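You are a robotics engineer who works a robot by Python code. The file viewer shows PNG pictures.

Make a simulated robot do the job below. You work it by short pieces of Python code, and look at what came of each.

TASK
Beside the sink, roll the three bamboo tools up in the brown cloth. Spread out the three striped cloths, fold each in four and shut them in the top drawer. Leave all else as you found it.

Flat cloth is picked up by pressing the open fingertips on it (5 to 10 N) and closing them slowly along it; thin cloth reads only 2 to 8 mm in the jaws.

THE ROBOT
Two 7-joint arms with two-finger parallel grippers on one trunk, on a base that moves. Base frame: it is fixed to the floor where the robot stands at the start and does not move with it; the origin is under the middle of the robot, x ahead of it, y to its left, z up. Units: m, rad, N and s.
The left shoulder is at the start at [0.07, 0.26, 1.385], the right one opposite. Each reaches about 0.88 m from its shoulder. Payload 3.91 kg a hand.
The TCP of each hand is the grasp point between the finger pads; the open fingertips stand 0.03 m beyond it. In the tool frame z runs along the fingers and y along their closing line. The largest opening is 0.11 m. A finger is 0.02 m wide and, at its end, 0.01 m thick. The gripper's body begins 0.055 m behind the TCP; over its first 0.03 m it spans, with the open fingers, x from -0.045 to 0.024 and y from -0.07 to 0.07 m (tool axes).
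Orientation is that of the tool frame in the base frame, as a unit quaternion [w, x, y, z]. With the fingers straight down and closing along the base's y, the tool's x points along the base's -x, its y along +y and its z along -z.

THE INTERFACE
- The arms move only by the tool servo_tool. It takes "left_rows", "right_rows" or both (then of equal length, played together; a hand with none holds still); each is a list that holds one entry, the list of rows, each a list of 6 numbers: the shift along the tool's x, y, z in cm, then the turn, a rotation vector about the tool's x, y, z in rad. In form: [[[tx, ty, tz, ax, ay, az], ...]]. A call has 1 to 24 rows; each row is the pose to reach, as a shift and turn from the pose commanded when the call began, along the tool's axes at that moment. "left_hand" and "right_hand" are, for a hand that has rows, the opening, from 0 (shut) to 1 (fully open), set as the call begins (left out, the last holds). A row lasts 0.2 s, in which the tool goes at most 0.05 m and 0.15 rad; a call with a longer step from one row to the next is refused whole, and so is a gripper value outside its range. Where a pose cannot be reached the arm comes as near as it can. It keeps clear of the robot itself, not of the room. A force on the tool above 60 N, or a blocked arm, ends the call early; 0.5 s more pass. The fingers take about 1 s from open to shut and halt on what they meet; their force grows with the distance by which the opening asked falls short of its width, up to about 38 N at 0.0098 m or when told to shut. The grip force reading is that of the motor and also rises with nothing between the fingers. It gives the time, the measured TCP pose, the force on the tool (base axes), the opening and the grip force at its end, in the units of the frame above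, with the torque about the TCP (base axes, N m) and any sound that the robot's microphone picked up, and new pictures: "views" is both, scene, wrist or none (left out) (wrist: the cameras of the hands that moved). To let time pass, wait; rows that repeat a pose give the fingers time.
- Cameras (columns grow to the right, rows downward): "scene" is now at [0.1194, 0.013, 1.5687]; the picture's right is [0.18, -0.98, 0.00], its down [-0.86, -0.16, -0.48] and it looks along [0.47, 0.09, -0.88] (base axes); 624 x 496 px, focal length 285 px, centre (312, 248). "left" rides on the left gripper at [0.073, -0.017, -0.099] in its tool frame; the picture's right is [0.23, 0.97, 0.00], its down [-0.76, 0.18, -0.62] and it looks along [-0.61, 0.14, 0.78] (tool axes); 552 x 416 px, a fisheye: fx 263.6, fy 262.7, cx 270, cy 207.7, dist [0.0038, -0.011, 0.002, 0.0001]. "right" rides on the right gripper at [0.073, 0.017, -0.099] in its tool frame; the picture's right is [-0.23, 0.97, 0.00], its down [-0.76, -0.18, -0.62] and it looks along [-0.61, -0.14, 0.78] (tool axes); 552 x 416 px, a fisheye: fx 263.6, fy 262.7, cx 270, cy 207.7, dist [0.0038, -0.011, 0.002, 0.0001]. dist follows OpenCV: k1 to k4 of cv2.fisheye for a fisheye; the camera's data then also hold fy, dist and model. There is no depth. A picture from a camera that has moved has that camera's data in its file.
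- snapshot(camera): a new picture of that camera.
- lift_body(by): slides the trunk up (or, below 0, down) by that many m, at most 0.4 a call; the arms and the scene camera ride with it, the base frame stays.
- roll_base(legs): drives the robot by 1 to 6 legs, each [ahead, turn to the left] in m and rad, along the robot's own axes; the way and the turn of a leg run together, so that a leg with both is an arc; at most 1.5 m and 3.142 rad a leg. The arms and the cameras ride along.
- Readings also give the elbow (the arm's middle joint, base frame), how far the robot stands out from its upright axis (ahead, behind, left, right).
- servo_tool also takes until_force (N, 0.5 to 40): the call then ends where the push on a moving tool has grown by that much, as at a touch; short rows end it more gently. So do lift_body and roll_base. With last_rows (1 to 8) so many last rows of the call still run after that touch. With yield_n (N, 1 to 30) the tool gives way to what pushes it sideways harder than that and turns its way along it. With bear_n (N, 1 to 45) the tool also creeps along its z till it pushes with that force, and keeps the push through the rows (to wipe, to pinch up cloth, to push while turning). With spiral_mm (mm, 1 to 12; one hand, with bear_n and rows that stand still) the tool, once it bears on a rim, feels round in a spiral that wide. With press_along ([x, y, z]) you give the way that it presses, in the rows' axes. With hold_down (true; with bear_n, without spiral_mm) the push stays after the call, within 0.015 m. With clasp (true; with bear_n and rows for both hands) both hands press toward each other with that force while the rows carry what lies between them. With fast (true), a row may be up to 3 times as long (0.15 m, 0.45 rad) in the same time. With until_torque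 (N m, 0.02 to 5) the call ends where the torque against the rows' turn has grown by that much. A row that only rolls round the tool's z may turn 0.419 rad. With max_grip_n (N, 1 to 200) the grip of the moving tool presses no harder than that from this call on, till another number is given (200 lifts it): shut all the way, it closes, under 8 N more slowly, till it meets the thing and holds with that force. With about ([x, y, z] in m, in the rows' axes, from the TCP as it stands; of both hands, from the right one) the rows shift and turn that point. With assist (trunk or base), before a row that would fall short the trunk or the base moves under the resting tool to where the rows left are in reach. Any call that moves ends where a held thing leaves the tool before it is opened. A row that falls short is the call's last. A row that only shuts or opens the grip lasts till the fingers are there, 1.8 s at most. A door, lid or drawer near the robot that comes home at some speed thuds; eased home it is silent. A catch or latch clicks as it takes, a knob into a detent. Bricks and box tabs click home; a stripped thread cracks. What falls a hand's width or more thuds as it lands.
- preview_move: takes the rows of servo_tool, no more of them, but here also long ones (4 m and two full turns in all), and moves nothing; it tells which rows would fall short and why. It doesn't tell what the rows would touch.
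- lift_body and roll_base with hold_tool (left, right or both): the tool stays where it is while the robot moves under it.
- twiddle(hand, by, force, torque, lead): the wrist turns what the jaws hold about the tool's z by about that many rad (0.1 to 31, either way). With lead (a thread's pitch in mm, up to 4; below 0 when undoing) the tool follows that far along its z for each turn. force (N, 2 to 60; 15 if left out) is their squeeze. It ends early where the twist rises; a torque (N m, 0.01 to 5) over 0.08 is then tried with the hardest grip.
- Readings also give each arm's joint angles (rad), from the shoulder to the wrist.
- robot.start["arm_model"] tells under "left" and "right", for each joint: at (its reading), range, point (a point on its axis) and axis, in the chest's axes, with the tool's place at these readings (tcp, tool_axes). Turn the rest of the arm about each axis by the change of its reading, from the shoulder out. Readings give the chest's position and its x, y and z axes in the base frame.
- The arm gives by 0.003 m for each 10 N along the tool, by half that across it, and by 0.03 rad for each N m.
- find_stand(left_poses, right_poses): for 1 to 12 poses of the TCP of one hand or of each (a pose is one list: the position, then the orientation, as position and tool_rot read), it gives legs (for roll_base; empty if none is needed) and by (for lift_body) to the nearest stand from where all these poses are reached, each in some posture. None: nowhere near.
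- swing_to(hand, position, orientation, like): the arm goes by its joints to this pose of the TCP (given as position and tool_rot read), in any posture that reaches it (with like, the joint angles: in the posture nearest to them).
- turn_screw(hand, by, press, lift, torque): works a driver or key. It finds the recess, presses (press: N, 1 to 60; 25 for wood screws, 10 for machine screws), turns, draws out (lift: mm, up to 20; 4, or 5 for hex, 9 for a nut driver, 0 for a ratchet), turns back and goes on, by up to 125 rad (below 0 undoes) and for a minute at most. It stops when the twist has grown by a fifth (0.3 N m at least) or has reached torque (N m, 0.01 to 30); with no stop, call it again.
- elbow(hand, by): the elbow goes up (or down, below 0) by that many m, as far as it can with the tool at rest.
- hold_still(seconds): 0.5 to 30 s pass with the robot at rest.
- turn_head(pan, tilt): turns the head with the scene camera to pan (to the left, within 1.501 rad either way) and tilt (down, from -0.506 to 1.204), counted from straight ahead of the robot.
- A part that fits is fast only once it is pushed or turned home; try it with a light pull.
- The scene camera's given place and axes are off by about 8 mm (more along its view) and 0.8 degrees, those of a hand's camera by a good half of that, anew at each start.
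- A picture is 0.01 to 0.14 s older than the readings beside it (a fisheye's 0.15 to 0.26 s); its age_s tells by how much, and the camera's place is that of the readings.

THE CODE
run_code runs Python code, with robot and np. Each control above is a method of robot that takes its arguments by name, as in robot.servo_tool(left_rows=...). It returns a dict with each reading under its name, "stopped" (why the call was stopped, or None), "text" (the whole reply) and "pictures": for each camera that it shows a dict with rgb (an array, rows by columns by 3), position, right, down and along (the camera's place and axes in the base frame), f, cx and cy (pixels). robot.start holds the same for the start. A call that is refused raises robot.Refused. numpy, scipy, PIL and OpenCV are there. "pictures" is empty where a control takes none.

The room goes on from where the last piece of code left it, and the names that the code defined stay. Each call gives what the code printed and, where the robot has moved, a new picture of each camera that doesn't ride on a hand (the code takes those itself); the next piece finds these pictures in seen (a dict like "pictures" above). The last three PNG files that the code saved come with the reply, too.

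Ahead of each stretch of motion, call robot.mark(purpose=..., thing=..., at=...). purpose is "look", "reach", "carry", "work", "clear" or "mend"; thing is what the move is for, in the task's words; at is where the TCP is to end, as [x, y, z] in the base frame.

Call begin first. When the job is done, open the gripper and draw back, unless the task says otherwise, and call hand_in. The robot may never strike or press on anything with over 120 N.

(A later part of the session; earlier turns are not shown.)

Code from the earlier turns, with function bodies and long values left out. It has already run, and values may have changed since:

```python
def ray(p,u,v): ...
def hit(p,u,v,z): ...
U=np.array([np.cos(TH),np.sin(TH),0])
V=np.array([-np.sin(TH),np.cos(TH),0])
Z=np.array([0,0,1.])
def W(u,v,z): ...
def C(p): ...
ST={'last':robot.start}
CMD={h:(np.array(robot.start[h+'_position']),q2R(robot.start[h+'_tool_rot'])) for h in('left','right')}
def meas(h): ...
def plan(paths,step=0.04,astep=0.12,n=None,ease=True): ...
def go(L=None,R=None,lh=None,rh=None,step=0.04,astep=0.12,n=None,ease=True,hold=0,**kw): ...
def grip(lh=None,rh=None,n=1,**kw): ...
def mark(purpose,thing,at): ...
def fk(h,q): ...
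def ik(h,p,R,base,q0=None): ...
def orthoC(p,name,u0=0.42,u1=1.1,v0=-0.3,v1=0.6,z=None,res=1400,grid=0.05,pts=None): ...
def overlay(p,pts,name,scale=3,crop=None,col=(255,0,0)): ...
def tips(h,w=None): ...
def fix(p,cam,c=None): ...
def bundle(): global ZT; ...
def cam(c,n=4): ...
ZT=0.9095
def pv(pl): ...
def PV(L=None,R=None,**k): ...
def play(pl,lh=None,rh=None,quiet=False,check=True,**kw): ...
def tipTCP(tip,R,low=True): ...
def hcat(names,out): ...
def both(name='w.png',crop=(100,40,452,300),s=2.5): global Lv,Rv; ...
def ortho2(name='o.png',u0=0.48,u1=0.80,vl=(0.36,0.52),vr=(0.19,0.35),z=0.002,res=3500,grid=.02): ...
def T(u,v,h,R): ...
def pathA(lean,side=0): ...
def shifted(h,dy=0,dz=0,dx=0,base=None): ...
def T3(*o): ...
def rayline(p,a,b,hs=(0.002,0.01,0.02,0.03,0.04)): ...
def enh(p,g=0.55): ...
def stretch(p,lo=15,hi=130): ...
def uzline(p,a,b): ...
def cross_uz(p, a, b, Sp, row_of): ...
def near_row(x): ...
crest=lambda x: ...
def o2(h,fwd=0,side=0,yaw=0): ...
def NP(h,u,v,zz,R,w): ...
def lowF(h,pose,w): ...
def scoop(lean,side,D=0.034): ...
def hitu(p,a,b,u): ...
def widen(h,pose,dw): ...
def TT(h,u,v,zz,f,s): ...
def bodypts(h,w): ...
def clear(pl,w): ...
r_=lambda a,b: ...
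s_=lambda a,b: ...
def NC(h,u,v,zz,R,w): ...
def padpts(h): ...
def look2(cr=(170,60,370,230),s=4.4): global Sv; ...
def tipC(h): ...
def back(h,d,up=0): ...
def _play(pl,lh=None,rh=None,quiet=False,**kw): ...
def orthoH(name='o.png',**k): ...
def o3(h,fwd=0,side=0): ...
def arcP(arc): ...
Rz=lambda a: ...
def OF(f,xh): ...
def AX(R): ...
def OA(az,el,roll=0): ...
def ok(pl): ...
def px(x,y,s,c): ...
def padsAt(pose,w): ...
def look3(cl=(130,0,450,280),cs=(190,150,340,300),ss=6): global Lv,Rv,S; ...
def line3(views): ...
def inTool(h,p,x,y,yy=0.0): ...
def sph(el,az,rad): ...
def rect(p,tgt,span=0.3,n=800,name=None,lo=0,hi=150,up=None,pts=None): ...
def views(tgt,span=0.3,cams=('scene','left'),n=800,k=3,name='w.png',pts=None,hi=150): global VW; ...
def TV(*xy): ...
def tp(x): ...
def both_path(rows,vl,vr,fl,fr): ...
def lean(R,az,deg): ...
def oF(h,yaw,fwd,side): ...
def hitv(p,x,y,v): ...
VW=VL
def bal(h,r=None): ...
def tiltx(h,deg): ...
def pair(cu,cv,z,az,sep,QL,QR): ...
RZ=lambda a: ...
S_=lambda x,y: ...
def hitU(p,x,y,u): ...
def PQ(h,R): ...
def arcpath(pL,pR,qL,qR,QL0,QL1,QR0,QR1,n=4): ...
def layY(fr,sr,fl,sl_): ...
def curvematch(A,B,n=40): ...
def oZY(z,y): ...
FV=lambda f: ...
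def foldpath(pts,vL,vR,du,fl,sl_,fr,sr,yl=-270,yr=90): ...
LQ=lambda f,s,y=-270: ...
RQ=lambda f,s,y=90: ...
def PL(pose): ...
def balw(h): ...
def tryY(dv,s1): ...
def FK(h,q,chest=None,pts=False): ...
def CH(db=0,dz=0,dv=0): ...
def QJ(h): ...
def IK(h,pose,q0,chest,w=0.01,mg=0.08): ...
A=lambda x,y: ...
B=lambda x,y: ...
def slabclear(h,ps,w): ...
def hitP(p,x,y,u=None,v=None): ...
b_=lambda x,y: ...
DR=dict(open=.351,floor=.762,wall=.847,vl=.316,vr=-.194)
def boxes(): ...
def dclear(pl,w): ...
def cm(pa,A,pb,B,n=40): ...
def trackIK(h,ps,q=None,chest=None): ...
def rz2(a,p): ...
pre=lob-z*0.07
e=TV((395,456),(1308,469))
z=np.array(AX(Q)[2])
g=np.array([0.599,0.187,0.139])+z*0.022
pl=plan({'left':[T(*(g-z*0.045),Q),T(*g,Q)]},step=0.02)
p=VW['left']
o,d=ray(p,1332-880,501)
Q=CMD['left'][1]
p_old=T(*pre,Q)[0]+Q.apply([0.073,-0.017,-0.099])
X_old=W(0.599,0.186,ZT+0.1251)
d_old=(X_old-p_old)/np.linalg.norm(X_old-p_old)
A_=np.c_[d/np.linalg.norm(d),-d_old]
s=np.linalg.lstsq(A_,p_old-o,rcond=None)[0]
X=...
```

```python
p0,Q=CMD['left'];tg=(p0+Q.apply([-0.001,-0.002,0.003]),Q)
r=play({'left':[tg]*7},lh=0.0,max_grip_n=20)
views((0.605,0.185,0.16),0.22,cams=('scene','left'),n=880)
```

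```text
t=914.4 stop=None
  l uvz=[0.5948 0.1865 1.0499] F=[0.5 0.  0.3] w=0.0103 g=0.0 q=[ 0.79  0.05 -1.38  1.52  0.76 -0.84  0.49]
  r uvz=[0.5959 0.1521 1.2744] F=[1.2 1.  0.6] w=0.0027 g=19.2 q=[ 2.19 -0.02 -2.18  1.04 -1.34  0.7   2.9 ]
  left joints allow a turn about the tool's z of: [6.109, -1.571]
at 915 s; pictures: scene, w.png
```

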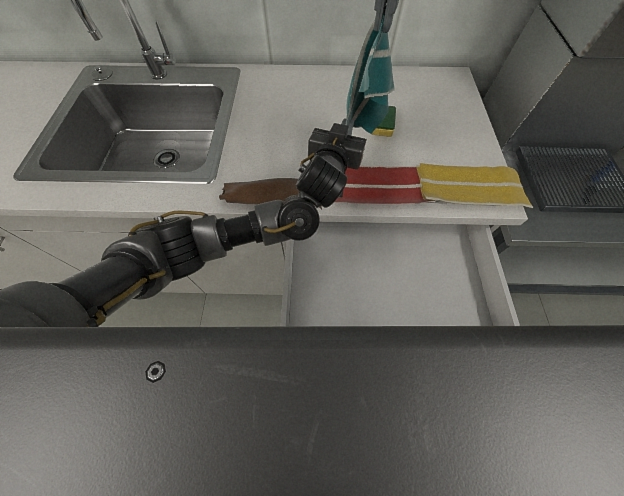

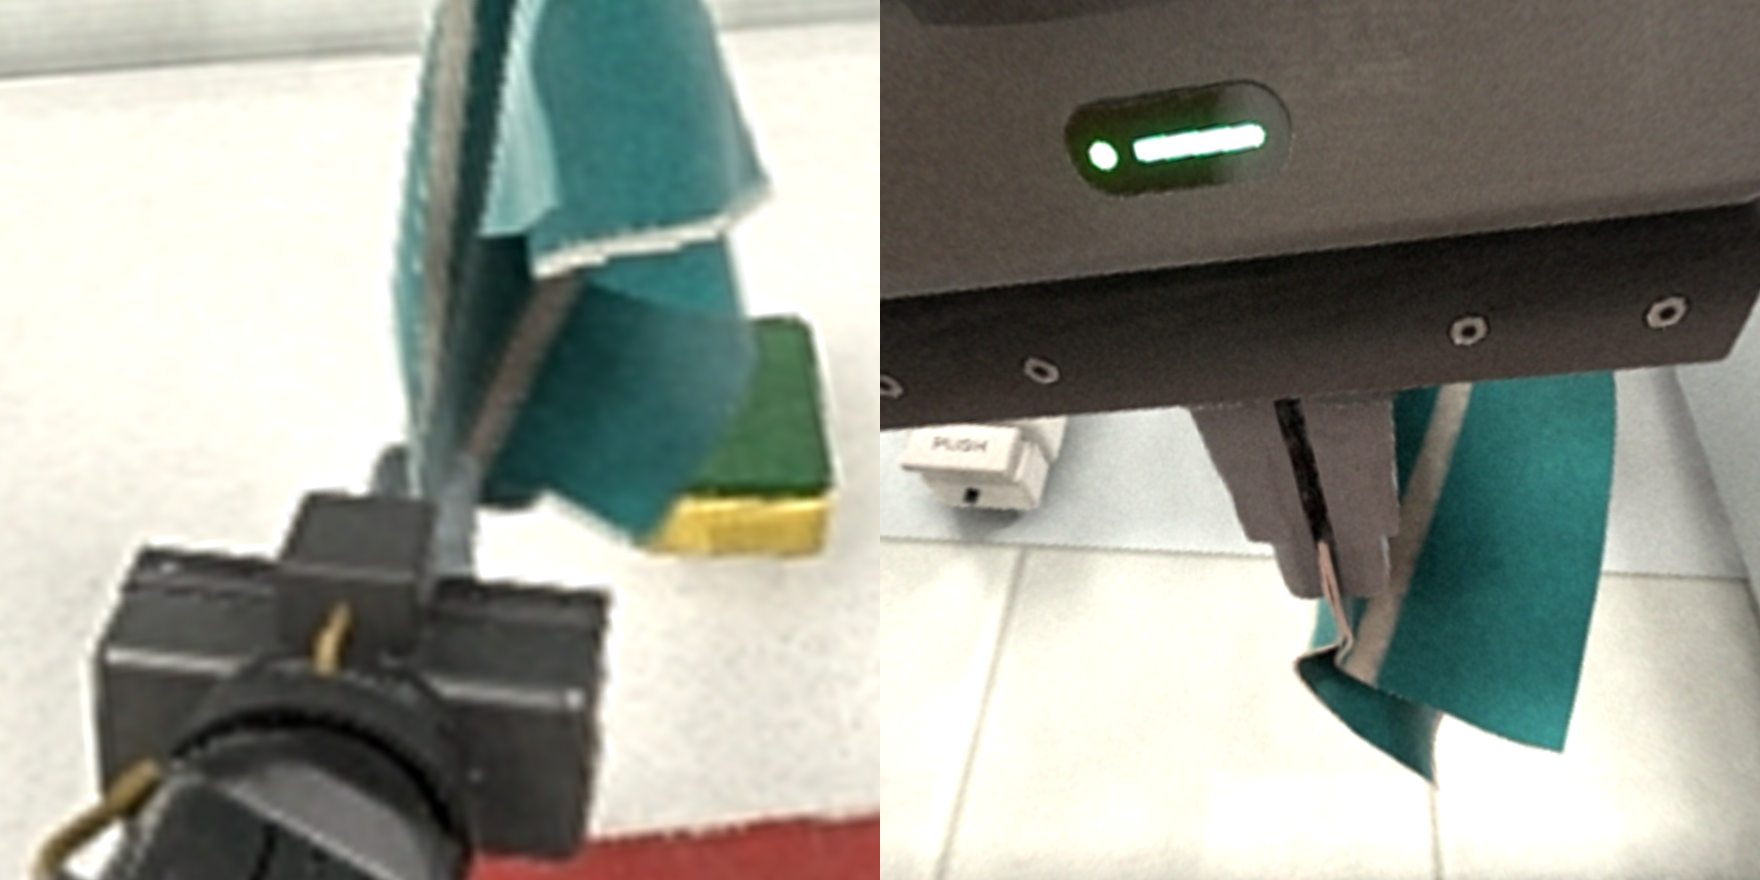

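```python
ST['last']=robot.hold_still(seconds=0.5);print(ST['last']['left_grip_width'],ST['last']['right_grip_width'])
FL=DR['floor']-ZT;print(DR,FL)
def handgap(pl,wl=0.003,wr=0.003):
    BL,_=bodypts('left',wl);BR,_=bodypts('right',wr);m=9
    for (p,R),(q,S_) in zip(pl['left'],pl['right']):
        a=R.apply(BL)+p;b=S_.apply(BR)+q;m=min(m,np.linalg.norm(a[:,None]-b[None],axis=2).min())
    return round(m,3)
def laypath(u0,vL,vR,sL,sR,fl=FL,fw=(3,6,12,20,26),offs=((0,.138),(-.009,.106),(-.045,.073),(-.089,.039),(-.117,.013))):
    L=[T(u0+du,vL,fl+hh,LQ(f,sL,-90)) for (du,hh),f in zip(offs,fw)]
    R=[T(u0+du,vR,fl+hh,RQ(f,sR)) for (du,hh),f in zip(offs,fw)]
    return L,R
for vL,sL in [(0.27,0),(0.27,10),(0.24,15),(0.20,20),(0.17,25),(0.17,10)]:
    vR=vL-0.22;u0=0.425
    L,R=arcpath(tipC('left'),tipC('right'),np.array([u0,vL,0.15]),np.array([u0,vR,0.15]),CMD['left'][1],LQ(0,sL,-90),CMD['right'][1],RQ(0,35))
    L2,R2=laypath(u0,vL,vR,sL,35)
    pl=plan({'left':L+L2,'right':R+R2})
    print(vL,sL,len(pl['left']),pv(pl)['text'][:300].replace('\n',' '));print('   ',dclear(pl,0.003),handgap(pl))
```

```text
0.003 0.0027
{'open': 0.351, 'floor': 0.762, 'wall': 0.847, 'vl': 0.316, 'vr': -0.194} -0.14749999999999996
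0.27 0 28 every row is in reach
    {'left': {'front': (0.085, 0.015), 'L': (0.036, 0.013), 'R': (0.412, 0.387), 'floor': (0.009, 0.059), 'slab': (0.02, 0.037), 'handle': (0.143, 0.085)}, 'right': {'front': (0.088, 0.014), 'L': (0.258, 0.278), 'R': (0.19, 0.073), 'floor': (0.004, 0.029), 'slab': (0.02, 0.008), 'handle': (0.108, 0.055)}} 0.137
0.27 10 28 every row is in reach
    {'left': {'front': (0.084, 0.012), 'L': (0.022, 0.008), 'R': (0.412, 0.387), 'floor': (0.008, 0.054), 'slab': (0.02, 0.032), 'handle': (0.153, 0.096)}, 'right': {'front': (0.088, 0.014), 'L': (0.258, 0.278), 'R': (0.19, 0.073), 'floor': (0.004, 0.029), 'slab': (0.02, 0.008), 'handle': (0.108, 0.055)}} 0.14
0.24 15 28 every row is in reach
    {'left': {'front': (0.085, 0.012), 'L': (0.046, -0.002), 'R': (0.411, 0.387), 'floor': (0.007, 0.051), 'slab': (0.02, 0.028), 'handle': (0.138, 0.079)}, 'right': {'front': (0.088, 0.014), 'L': (0.288, 0.308), 'R': (0.16, 0.043), 'floor': (0.004, 0.029), 'slab': (0.019, 0.008), 'handle': (0.108, 0.055)}} 0.141
0.2 20 28 every row is in reach
    {'left': {'front': (0.085, 0.012), 'L': (0.079, 0.001), 'R': (0.385, 0.381), 'floor': (0.006, 0.047), 'slab': (0.02, 0.024), 'handle': (0.119, 0.06)}, 'right': {'front': (0.088, 0.014), 'L': (0.328, 0.348), 'R': (0.12, 0.003), 'floor': (0.004, 0.029), 'slab': (0.019, 0.008), 'handle': (0.109, 0.055)}} 0.142
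0.17 25 28 every row is in reach
    {'left': {'front': (0.086, 0.012), 'L': (0.103, 0.003), 'R': (0.355, 0.359), 'floor': (0.005, 0.042), 'slab': (0.02, 0.019), 'handle': (0.111, 0.055)}, 'right': {'front': (0.088, 0.014), 'L': (0.358, 0.378), 'R': (0.09, -0.002), 'floor': (0.004, 0.029), 'slab': (0.019, 0.008), 'handle': (0.117, 0.059)}} 0.144
0.17 10 28 every row is in reach
    {'left': {'front': (0.084, 0.012), 'L': (0.122, 0.03), 'R': (0.354, 0.334), 'floor': (0.008, 0.054), 'slab': (0.02, 0.032), 'handle': (0.106, 0.056)}, 'right': {'front': (0.088, 0.014), 'L': (0.358, 0.378), 'R': (0.09, -0.002), 'floor': (0.004, 0.029), 'slab': (0.02, 0.008), 'handle': (0.117, 0.059)}} 0.14
at 916 s; pictures: scene
```

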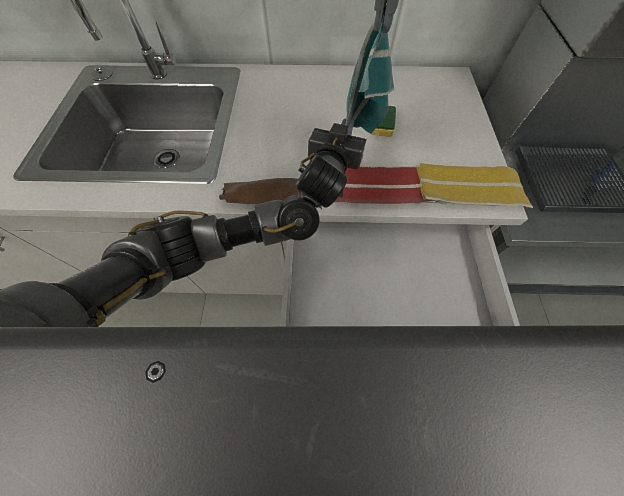

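```python
u0=0.42;vL=0.27;vR=0.052
L,R=arcpath(tipC('left'),tipC('right'),np.array([u0,vL,0.15]),np.array([u0,vR,0.15]),CMD['left'][1],LQ(0,0,-90),CMD['right'][1],RQ(0,35))
print([tp(x).round(3) for x in L],[tp(x).round(3) for x in R])
# keep the hanging cloth above the counter: lift the first part of the path
L=[(p+Z*d,Q_) for (p,Q_),d in zip(L,(0.02,0.03,0.02,0))];R=[(p+Z*d,Q_) for (p,Q_),d in zip(R,(0.02,0.03,0.02,0))]
pl=plan({'left':L,'right':R},step=0.025,astep=0.11)
print(len(pl['left']),handgap(pl),max(np.linalg.norm(tp(a)-tp(b)) for a,b in zip(pl['left'],pl['right'])))
mark('work','teal striped cloth, first fold',L[-1][0])
r=play(pl,until_force=8) if False else play(pl)
views((0.42,0.16,0.10),0.36,cams=('scene','left'),n=880)
```

```text
[array([0.573, 0.212, 0.124]), array([0.523, 0.242, 0.124]), array([0.472, 0.262, 0.134]), array([0.42, 0.27, 0.15])] [array([0.553, 0.114, 0.304]), array([0.508, 0.083, 0.261]), array([0.464, 0.062, 0.209]), array([0.42 , 0.052, 0.15 ])]
19 0.136 0.21800000000000003
t=920.4 stop=None
  l uvz=[0.4205 0.2699 1.0897] F=[1.1 0.5 0.3] w=0.0030 g=19.8 q=[ 1.81  0.03 -1.76  1.74 -1.35  0.2   1.68]
  r uvz=[0.42   0.0353 1.0841] F=[1.4 0.9 0.8] w=0.0027 g=19.9 q=[ 1.94  0.93 -2.17  2.1  -0.63  0.28  1.23]
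  left joints allow a turn about the tool's z of: [4.887, -1.222]
  right joints allow a turn about the tool's z of: [1.745, -4.189]
at 922 s; pictures: scene, w.png
```

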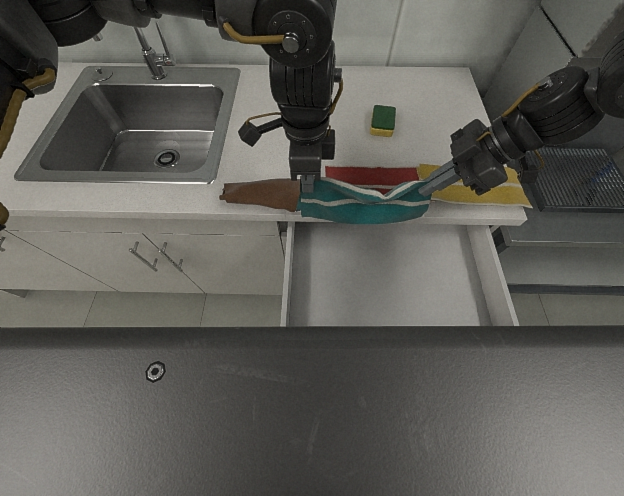

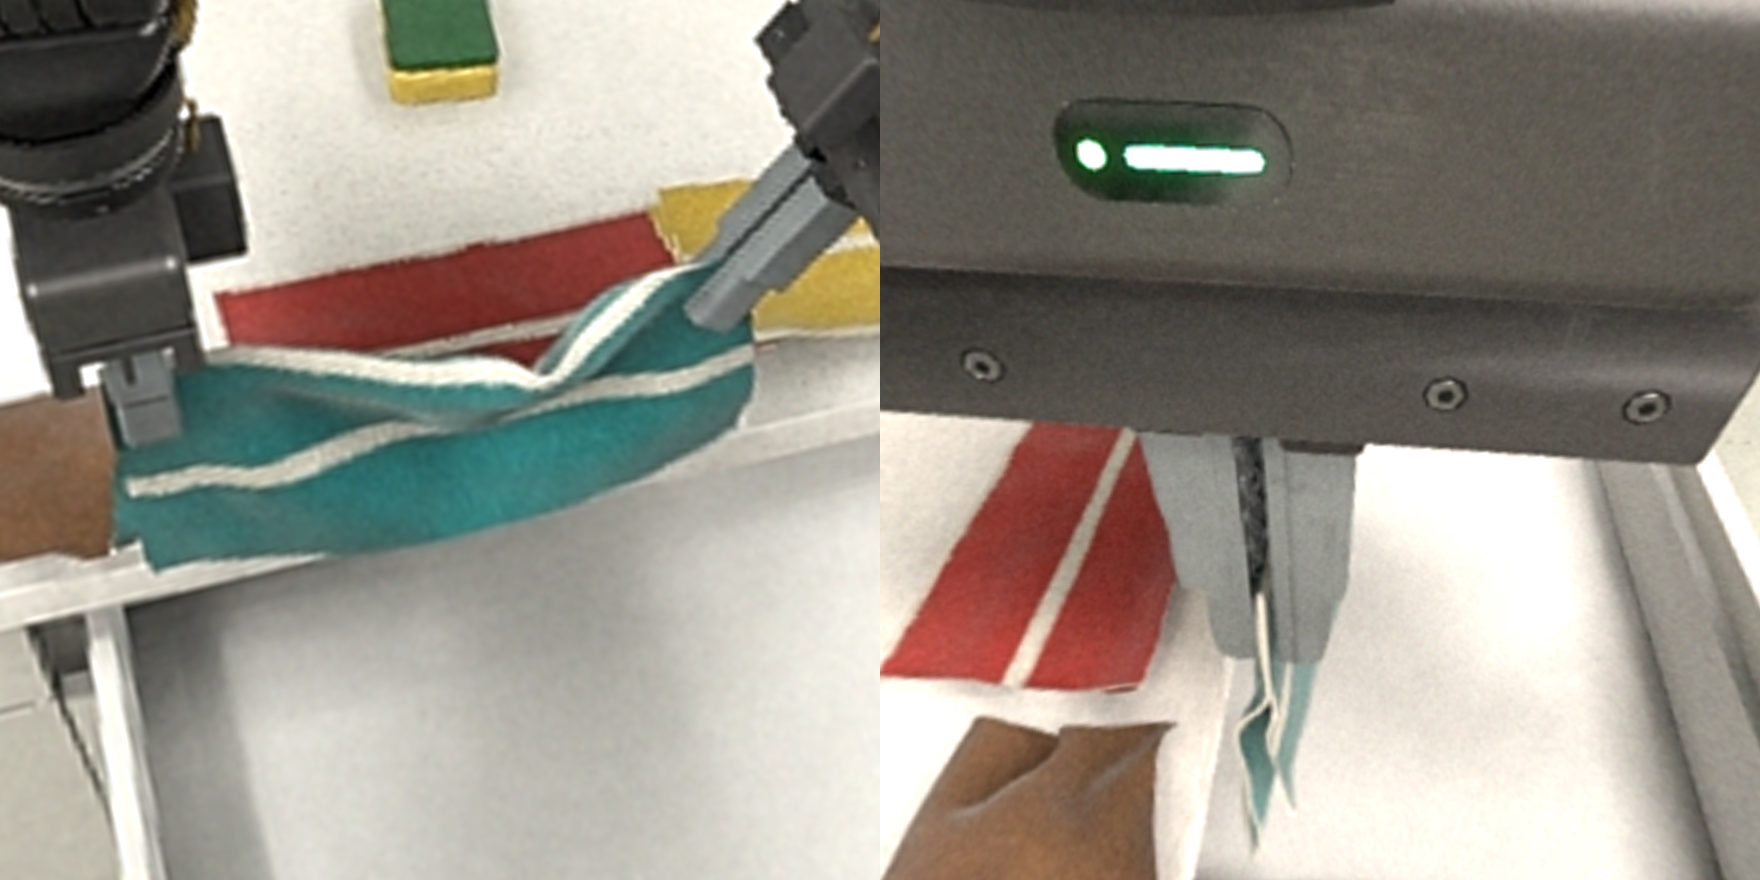

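```python
views((0.42,0.10,0.10),0.24,cams=('scene','right'),n=880)
```

```text
at 922 s; pictures: w.png
```

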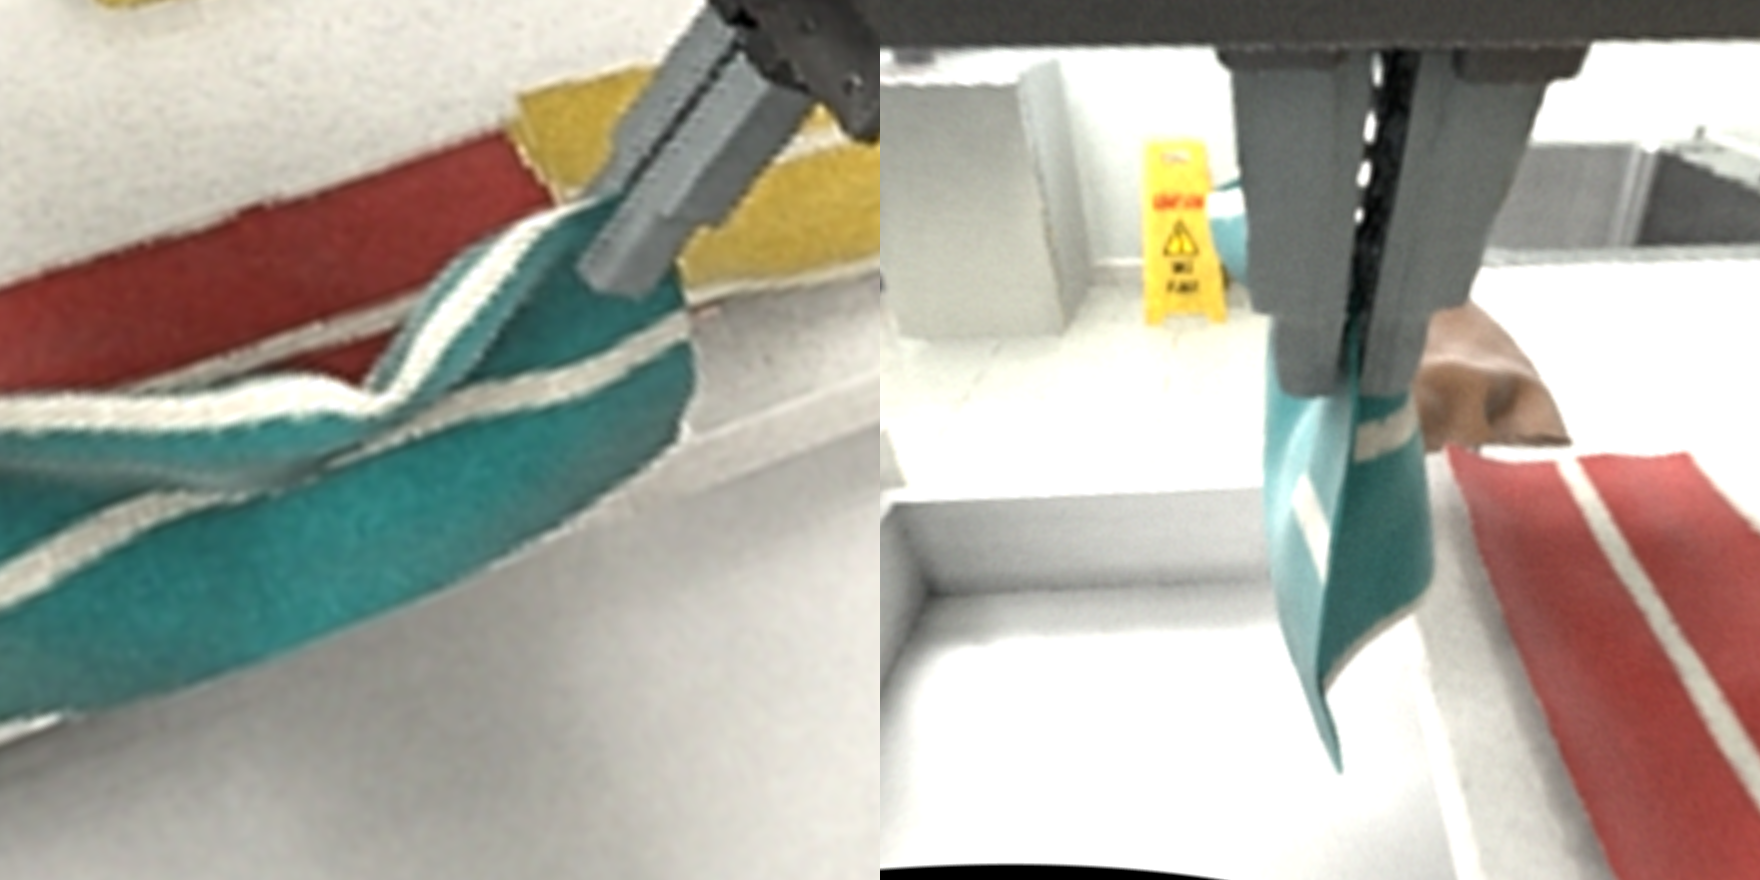

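```python
pl=plan({'right':[T(0.42,0.034,0.15,RQ(0,35))]},n=4,ease=False)
r=play(pl,until_force=2.5)
views((0.42,0.15,0.10),0.32,cams=('scene','right'),n=880)
```

```text
t=923.5 stop=stopped in row 4 (right hand): the force on the tool changed by as much as was asked; the commanded pose now lies on the row's line, as far along as the tool got
  l uvz=[0.4207 0.2684 1.0897] F=[ 1.1 -1.6  0.1] w=0.0030 g=19.4 q=[ 1.81  0.03 -1.75  1.74 -1.35  0.2   1.68]
  r uvz=[0.4202 0.0171 1.0833] F=[1.3 3.  0.4] w=0.0027 g=19.2 q=[ 1.91  0.99 -2.12  2.08 -0.69  0.3   1.18]
  right joints allow a turn about the tool's z of: [1.745, -4.189]
  stopped in row 4 (right hand): the force on the tool changed by as much as was asked; the commanded pose now lies on the row's line, as far along as the tool got
at 924 s; pictures: scene, w.png
```

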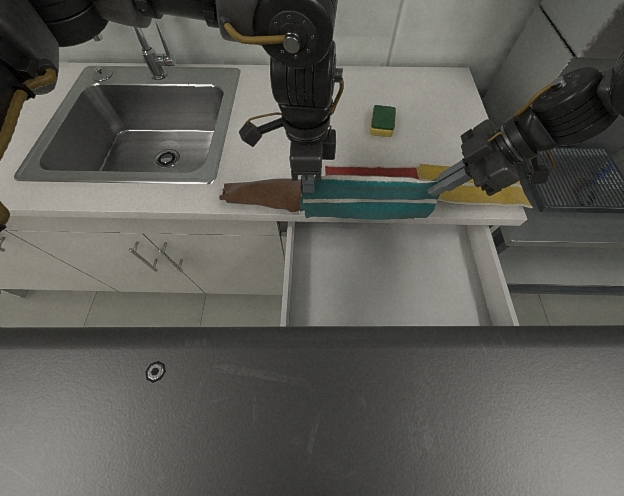

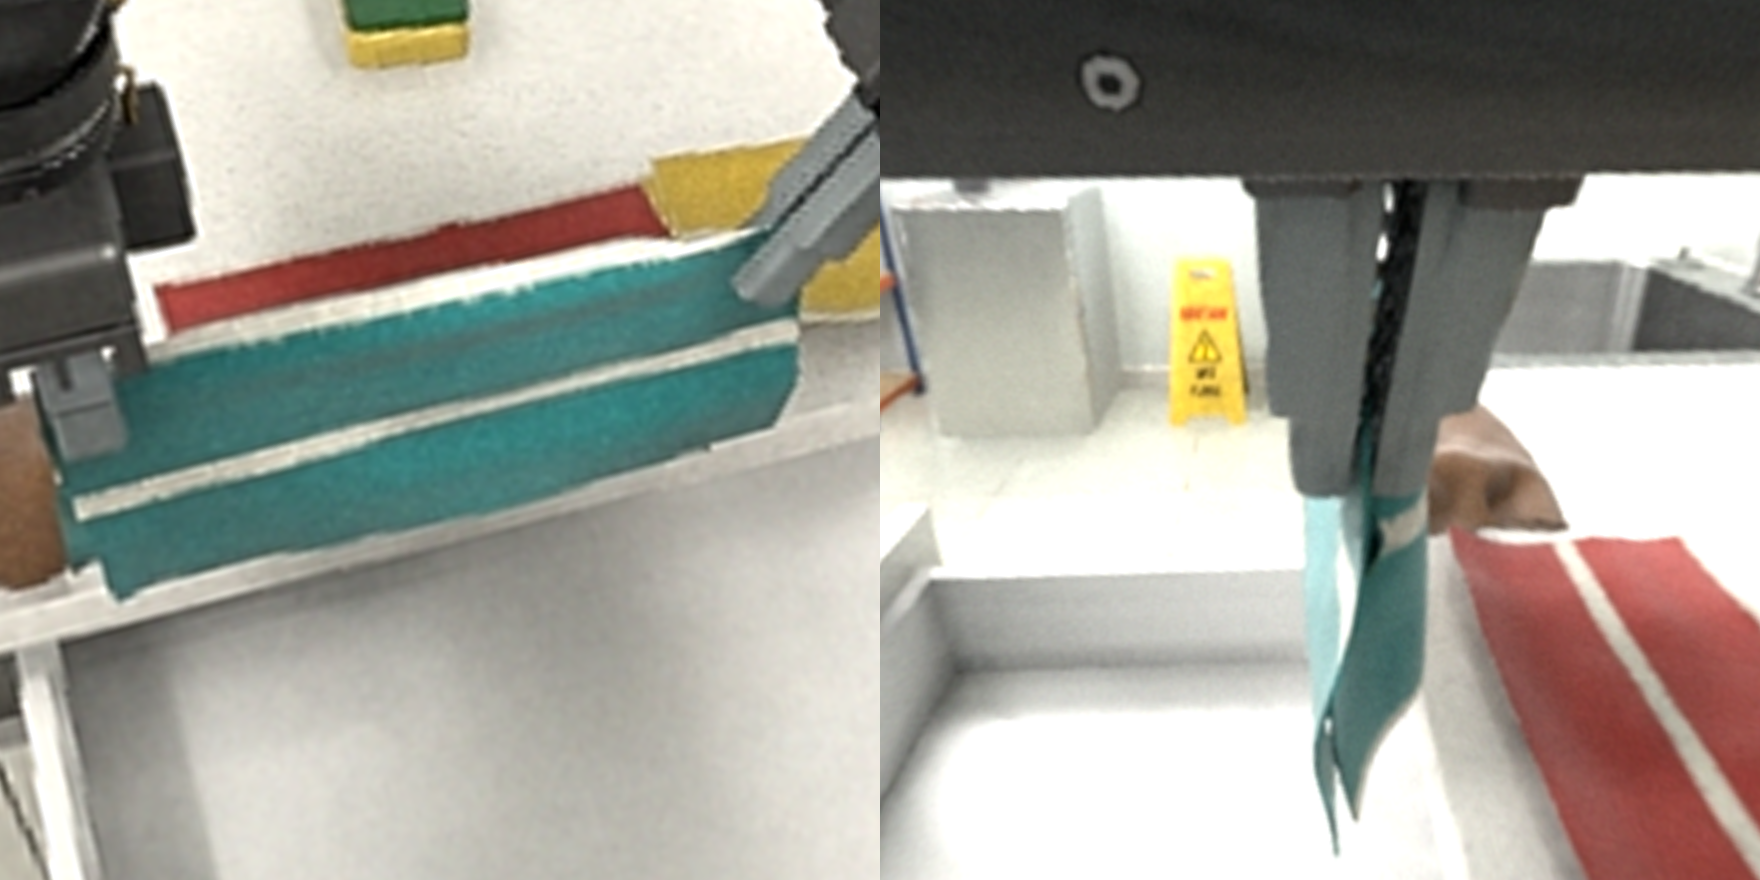

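```python
print(tipC('left'),tipC('right'))
offs=((0,.13),(-.009,.099),(-.043,.068),(-.084,.037),(-.108,.016))
for sR,fw in [(35,(6,10,15,21,25)),(32,(6,10,15,21,25))]:
    L2,R2=laypath(0.424,0.269,0.037,0,sR,fw=fw,offs=offs)
    pl=plan({'left':L2,'right':R2},step=0.02)
    print(len(pl['left']),pv(pl)['text'][:300].replace('\n',' '));print('   ',dclear(pl,0.003))
```

```text
[0.42 0.27 0.15] [0.4203 0.0344 0.1493]
18 every row is in reach
    {'left': {'front': (0.094, 0.024), 'L': (0.037, 0.018), 'R': (0.453, 0.418), 'floor': (0.012, 0.063), 'slab': (0.019, 0.033), 'handle': (0.15, 0.091)}, 'right': {'front': (0.097, 0.024), 'L': (0.271, 0.291), 'R': (0.177, 0.06), 'floor': (0.007, 0.033), 'slab': (0.017, 0.005), 'handle': (0.117, 0.065)}}
18 every row is in reach
    {'left': {'front': (0.094, 0.024), 'L': (0.037, 0.018), 'R': (0.453, 0.418), 'floor': (0.012, 0.063), 'slab': (0.019, 0.033), 'handle': (0.15, 0.091)}, 'right': {'front': (0.097, 0.023), 'L': (0.271, 0.286), 'R': (0.18, 0.064), 'floor': (0.008, 0.04), 'slab': (0.017, 0.008), 'handle': (0.117, 0.065)}}
at 924 s; pictures: scene
```

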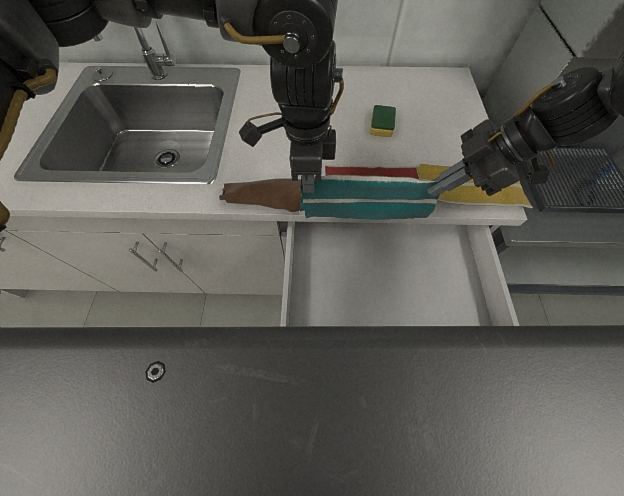

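```python
L2,R2=laypath(0.415,0.269,0.037,0,33,fw=(6,10,15,21,24),offs=offs)
pl=plan({'left':L2[:4],'right':R2[:4]},step=0.022)
print(len(pl['left']),dclear(pl,0.003))
mark('work','teal striped cloth, first fold',L2[-1][0])
r=play(pl)
both(crop=(100,20,452,300))
```

```text
15 {'left': {'front': (0.113, 0.055), 'L': (0.037, 0.024), 'R': (0.453, 0.418), 'floor': (0.034, 0.091), 'slab': (0.029, 0.037), 'handle': (0.171, 0.112)}, 'right': {'front': (0.116, 0.056), 'L': (0.271, 0.288), 'R': (0.179, 0.063), 'floor': (0.029, 0.062), 'slab': (0.026, 0.014), 'handle': (0.142, 0.095)}}
t=927.8 stop=None
  l uvz=[0.3216 0.266  0.8268] F=[1.3 0.3 0.2] w=0.0030 g=19.5 q=[ 1.28 -0.19 -2.21  1.81 -1.23 -0.75  2.05]
  r uvz=[0.3206 0.0198 0.8232] F=[1.2 0.9 0.6] w=0.0027 g=19.7 q=[ 1.02  1.   -2.13  2.03  0.03 -0.37  0.34]
  left joints allow a turn about the tool's z of: [5.236, -1.047]
  right joints allow a turn about the tool's z of: [2.618, -3.316]
at 928 s; pictures: scene, w.png
```

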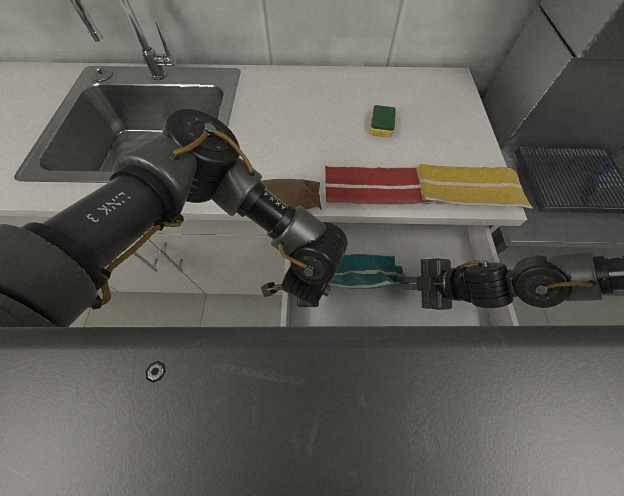

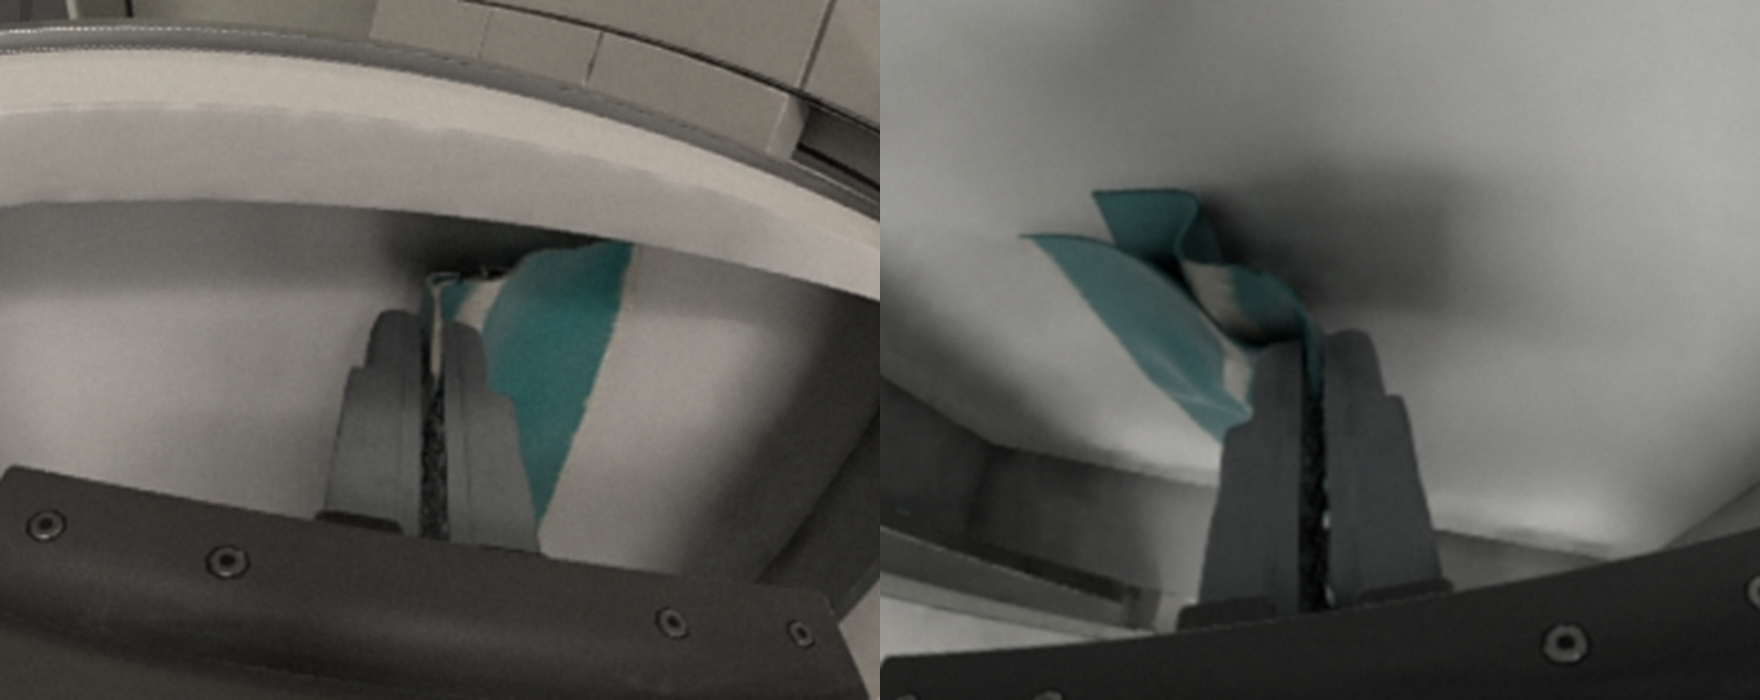

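```python
L3=[T(0.302,0.269,FL+0.016,LQ(24,0,-90))];R3=[T(0.302,0.036,FL+0.018,RQ(24,33))]
pl=plan({'left':L3,'right':R3},step=0.012)
print(len(pl['left']),dclear(pl,0.003))
r=play(pl,until_force=5)
both(crop=(100,20,452,300))
```

```text
5 {'left': {'front': (0.081, 0.012), 'L': (0.037, 0.019), 'R': (0.45, 0.415), 'floor': (0.013, 0.065), 'slab': (0.133, 0.094), 'handle': (0.141, 0.082)}, 'right': {'front': (0.084, 0.013), 'L': (0.271, 0.288), 'R': (0.178, 0.061), 'floor': (0.01, 0.041), 'slab': (0.133, 0.086), 'handle': (0.105, 0.055)}}
t=930.0 stop=None
  l uvz=[0.2898 0.269  0.8059] F=[ 1.1 -1.5  3.2] w=0.0030 g=19.8 q=[ 1.19 -0.24 -2.28  1.81 -1.32 -0.87  2.2 ]
  r uvz=[0.2906 0.0189 0.8045] F=[1.4 2.7 0.4] w=0.0027 g=19.1 q=[ 0.88  1.01 -2.13  2.03  0.19 -0.4   0.18]
  left joints allow a turn about the tool's z of: [5.236, -0.873]
  right joints allow a turn about the tool's z of: [2.793, -3.142]
at 930 s; pictures: scene, w.png
```

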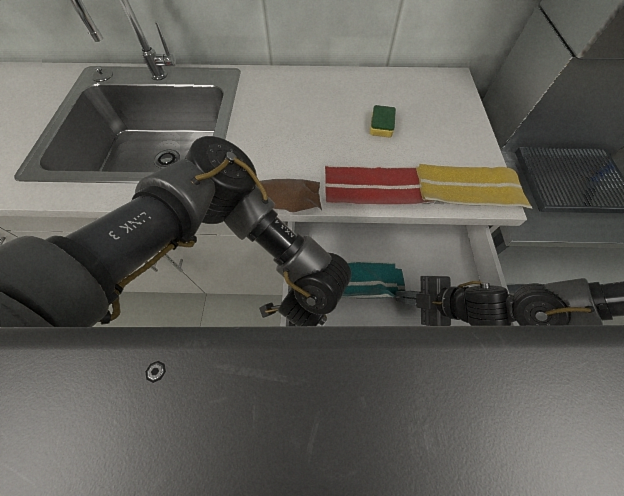

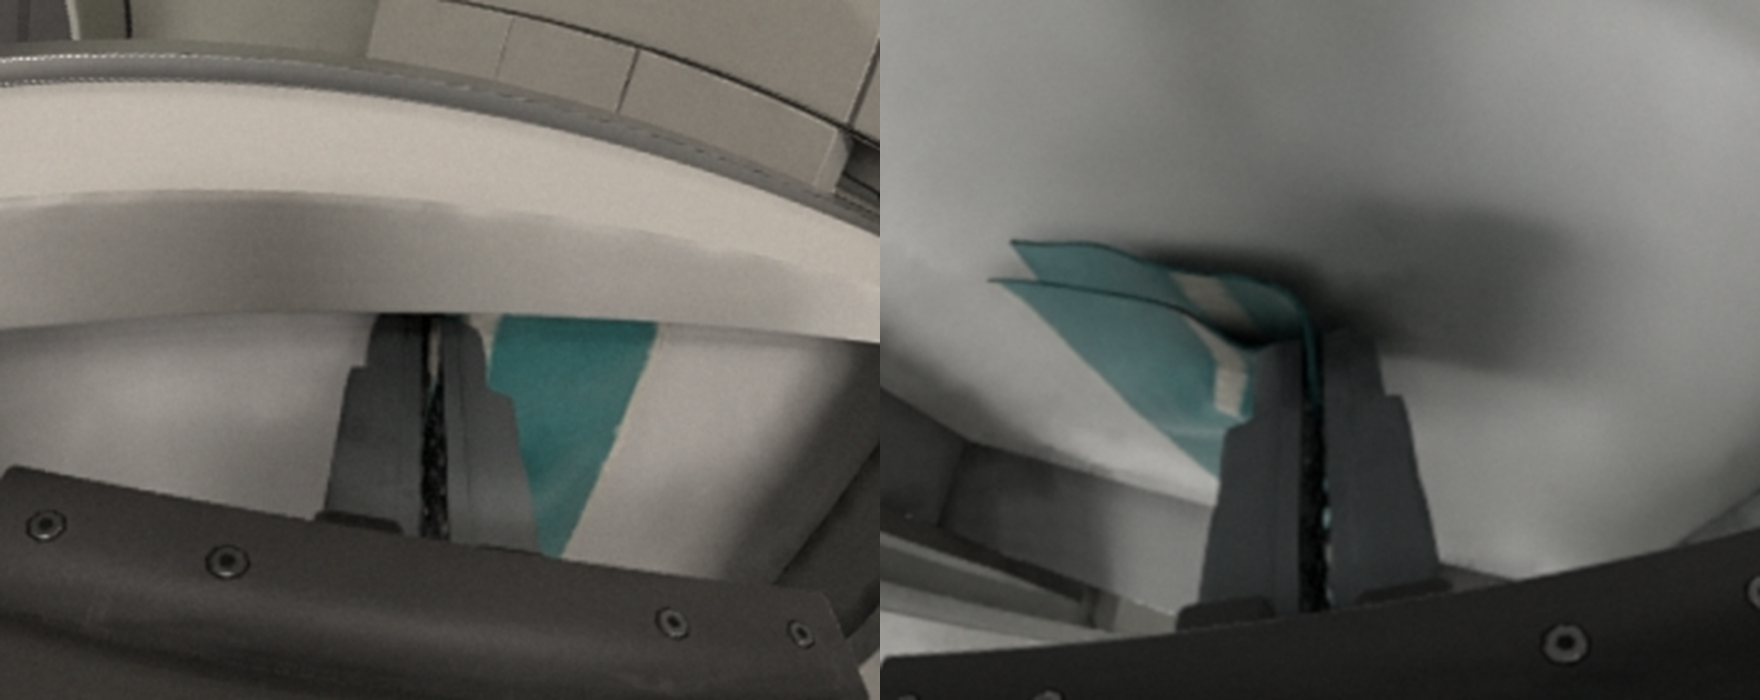

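```python
r=ST['last'];F=np.array(r['left_contact_force']);M=np.array(r['left_moment']);print(F,M,meas('left')[0]-CMD['left'][0])
F0=np.array([1.2,0.5,0.25]);dF=F-F0
print('dF uvz',C(dF).round(2),'M uvz',C(M).round(3))
print('tip moment of tension',C(np.cross(CMD['left'][1].apply([0,0,.015]),-2*V)).round(3))
B_,nf=bodypts('left',0.003);X=CMD['left'][1].apply(B_)+CMD['left'][0];Xc=np.c_[X@U,X@V,X[:,2]]
print((Xc[nf:nf+28]).round(3))
```

```text
[ 1.3 -1.3  3.2] [-0.08  0.09 -0.03] [0.00003306 0.00004608 0.00049364]
dF uvz [-0.14 -1.8   2.95] M uvz [-0.067  0.1   -0.03 ]
tip moment of tension [-0.027 -0.    -0.012]
[[0.203 0.293 0.827]
 [0.181 0.293 0.877]
 [0.235 0.293 0.841]
 [0.213 0.293 0.892]
 [0.267 0.293 0.856]
 [0.245 0.293 0.906]
 [0.299 0.293 0.87 ]
 [0.277 0.293 0.92 ]
 [0.331 0.293 0.884]
 [0.309 0.293 0.934]
 [0.203 0.224 0.827]
 [0.181 0.224 0.877]
 [0.235 0.224 0.841]
 [0.213 0.224 0.892]
 [0.267 0.224 0.856]
 [0.245 0.224 0.906]
 [0.299 0.224 0.87 ]
 [0.277 0.224 0.92 ]
 [0.331 0.224 0.884]
 [0.309 0.224 0.934]
 [0.202 0.322 0.907]
 [0.22  0.322 0.866]
 [0.242 0.322 0.925]
 [0.26  0.322 0.884]
 [0.202 0.367 0.907]
 [0.22  0.367 0.866]
 [0.242 0.367 0.925]
 [0.26  0.367 0.884]]
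at 930 s; pictures: none, as the robot has not moved
```

```python
rel=[(0.299,0.024,20),(0.287,0.029,13),(0.275,0.05,7)]
L=[T(u,0.269,FL+hh,LQ(f,0,-90)) for u,hh,f in rel];R=[T(u,0.037,FL+hh,RQ(f,33)) for u,hh,f in rel]
pl=plan({'left':L,'right':R},step=0.008,astep=0.06)
L4=[T(0.285,0.272,FL+0.11,LQ(3,5,-90)),T(0.31,0.33,FL+0.19,LQ(0,12,-90)),T(0.34,0.45,0.10,LQ(0,15,-90))]
R4=[T(0.285,0.04,FL+0.09,RQ(3,25,100)),T(0.30,0.06,FL+0.13,RQ(3,15,120)),T(0.32,0.08,FL+0.15,RQ(5,5,150))]
pl2=plan({'left':L+L4,'right':R+R4})
print(len(pl['left']),dclear(pl,0.022),pv(pl2)['text'][:200],dclear(pl2,0.022))
```

```text
8 {'left': {'front': (0.066, 0.017), 'L': (0.037, 0.023), 'R': (0.453, 0.418), 'floor': (0.013, 0.071), 'slab': (0.154, 0.12), 'handle': (0.136, 0.084)}, 'right': {'front': (0.067, 0.018), 'L': (0.271, 0.288), 'R': (0.179, 0.062), 'floor': (0.009, 0.045), 'slab': (0.152, 0.113), 'handle': (0.096, 0.058)}} every row is in reach {'left': {'front': (0.066, 0.022), 'L': (0.037, 0.023), 'R': (0.453, 0.418), 'floor': (0.017, 0.078), 'slab': (0.133, 0.117), 'handle': (0.136, 0.085)}, 'right': {'front': (0.066, 0.023), 'L': (0.224, 0.224), 'R': (0.179, 0.062), 'floor': (0.012, 0.049), 'slab': (0.119, 0.104), 'handle': (0.096, 0.059)}}
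at 930 s; pictures: scene
```

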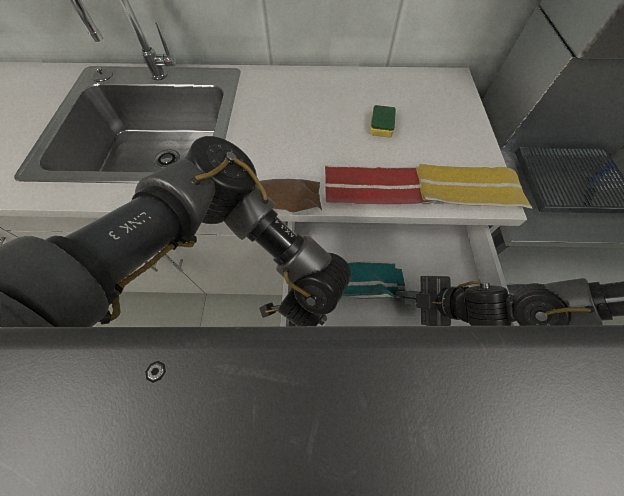

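```python
mark('clear','teal striped cloth',L[-1][0])
for h in pl: pl[h]=[pl[h][0]]*2+pl[h]
r=play(pl,lh=0.022,rh=0.022)
both(crop=(100,20,452,300))
```

```text
t=932.5 stop=None
  l uvz=[0.2719 0.2695 0.8414] F=[ 1.3  0.3 -0.1] w=0.0220 g=0.0 q=[ 1.29 -0.13 -2.12  1.91 -1.22 -0.54  2.02]
  r uvz=[0.2708 0.0199 0.838 ] F=[1.2 0.8 0.5] w=0.0217 g=0.1 q=[ 1.11  1.02 -2.17  2.13 -0.21 -0.34  0.6 ]
  left joints allow a turn about the tool's z of: [5.061, -1.047]
  right joints allow a turn about the tool's z of: [2.443, -3.665]
at 933 s; pictures: scene, w.png
```

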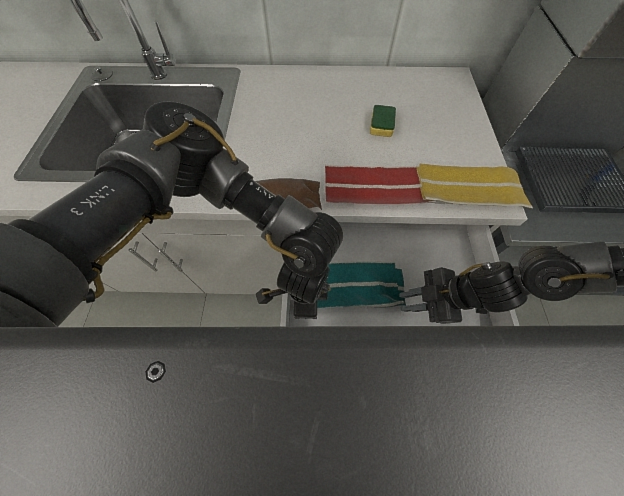

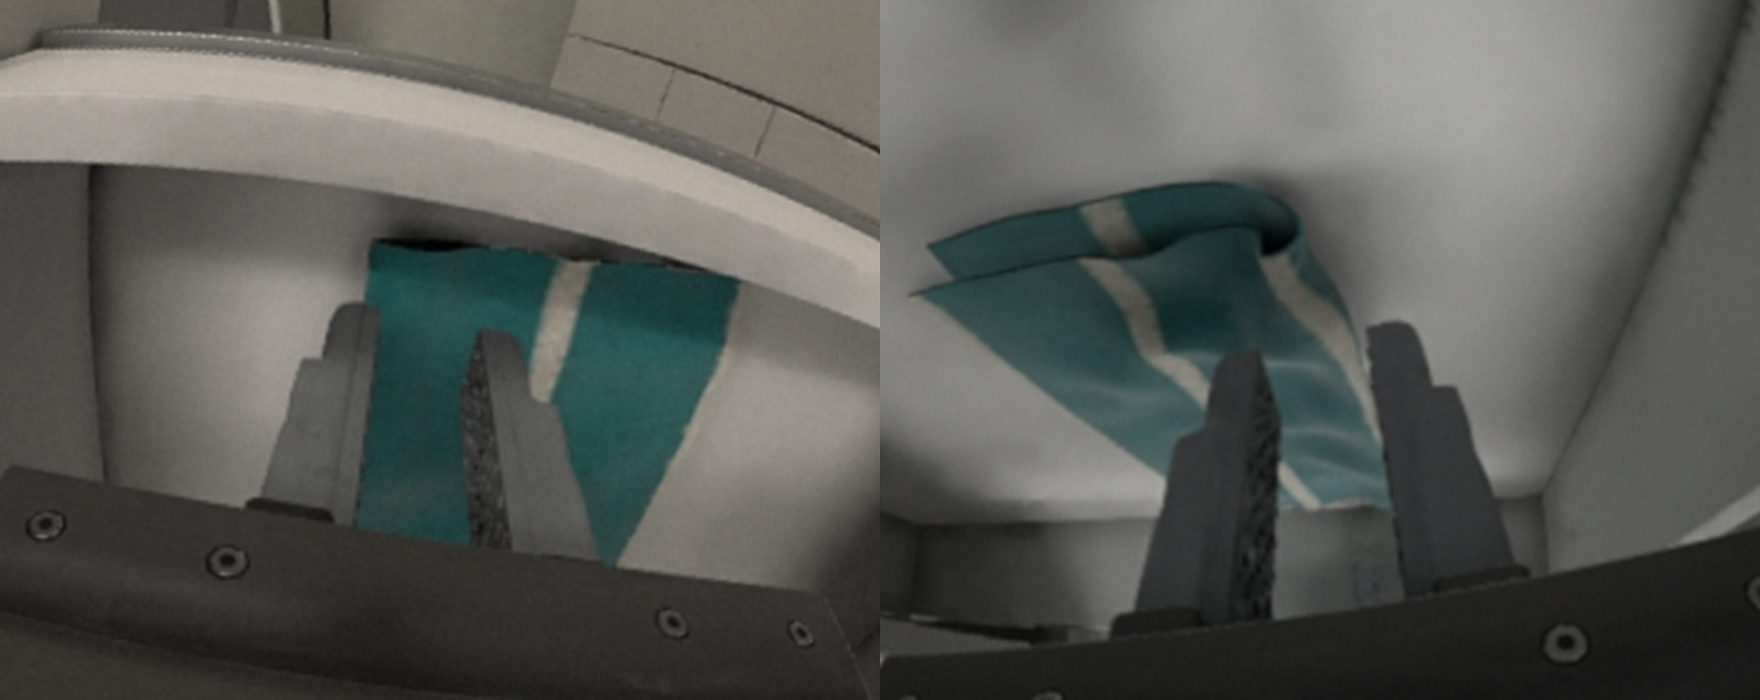

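```python
L4=[T(0.285,0.272,FL+0.11,LQ(3,5,-90)),T(0.31,0.33,FL+0.19,LQ(0,12,-90)),T(0.34,0.45,0.10,LQ(0,15,-90))]
R4=[T(0.285,0.04,FL+0.08,RQ(3,25,100)),T(0.30,0.05,FL+0.11,RQ(3,15,125)),T(0.315,0.06,FL+0.125,RQ(5,3,160))]
pl=plan({'left':L4,'right':R4},astep=0.14)
print(len(pl['left']),dclear(pl,0.11))
mark('reach','teal striped cloth, middle of the strip',R4[-1][0])
r=play(pl,rh=0.11,max_grip_n=20)
S=cam('scene');orthoC(stretch(S,0,150),'o.png',0.22,0.48,-0.05,0.35,z=0.765,res=3000,grid=0.05)
Rv=cam('right');orthoC(stretch(Rv,0,150),'o2.png',0.22,0.48,-0.05,0.35,z=0.765,res=3000,grid=0.05)
```

```text
11 {'left': {'front': (0.036, 0.046), 'L': (0.037, 0.066), 'R': (0.453, 0.425), 'floor': (0.065, 0.147), 'slab': (0.093, 0.117), 'handle': (0.116, 0.127)}, 'right': {'front': (0.03, 0.036), 'L': (0.198, 0.22), 'R': (0.181, 0.087), 'floor': (0.049, 0.105), 'slab': (0.095, 0.1), 'handle': (0.058, 0.083)}}
t=935.2 stop=None
  l uvz=[0.3389 0.4595 1.0372] F=[0.8 0.5 0.2] w=0.0220 g=0.0 q=[ 1.69  0.76 -1.84  2.34 -1.1  -0.06  1.51]
  r uvz=[0.3111 0.0583 0.9178] F=[1.4 0.8 0.4] w=0.1098 g=0.0 q=[ 1.54  0.46 -2.19  2.31 -1.05 -0.52  0.54]
  left joints allow a turn about the tool's z of: [4.363, -1.396]
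  right joints allow a turn about the tool's z of: [2.443, -3.491]
at 935 s; pictures: scene, o.png, o2.png
```

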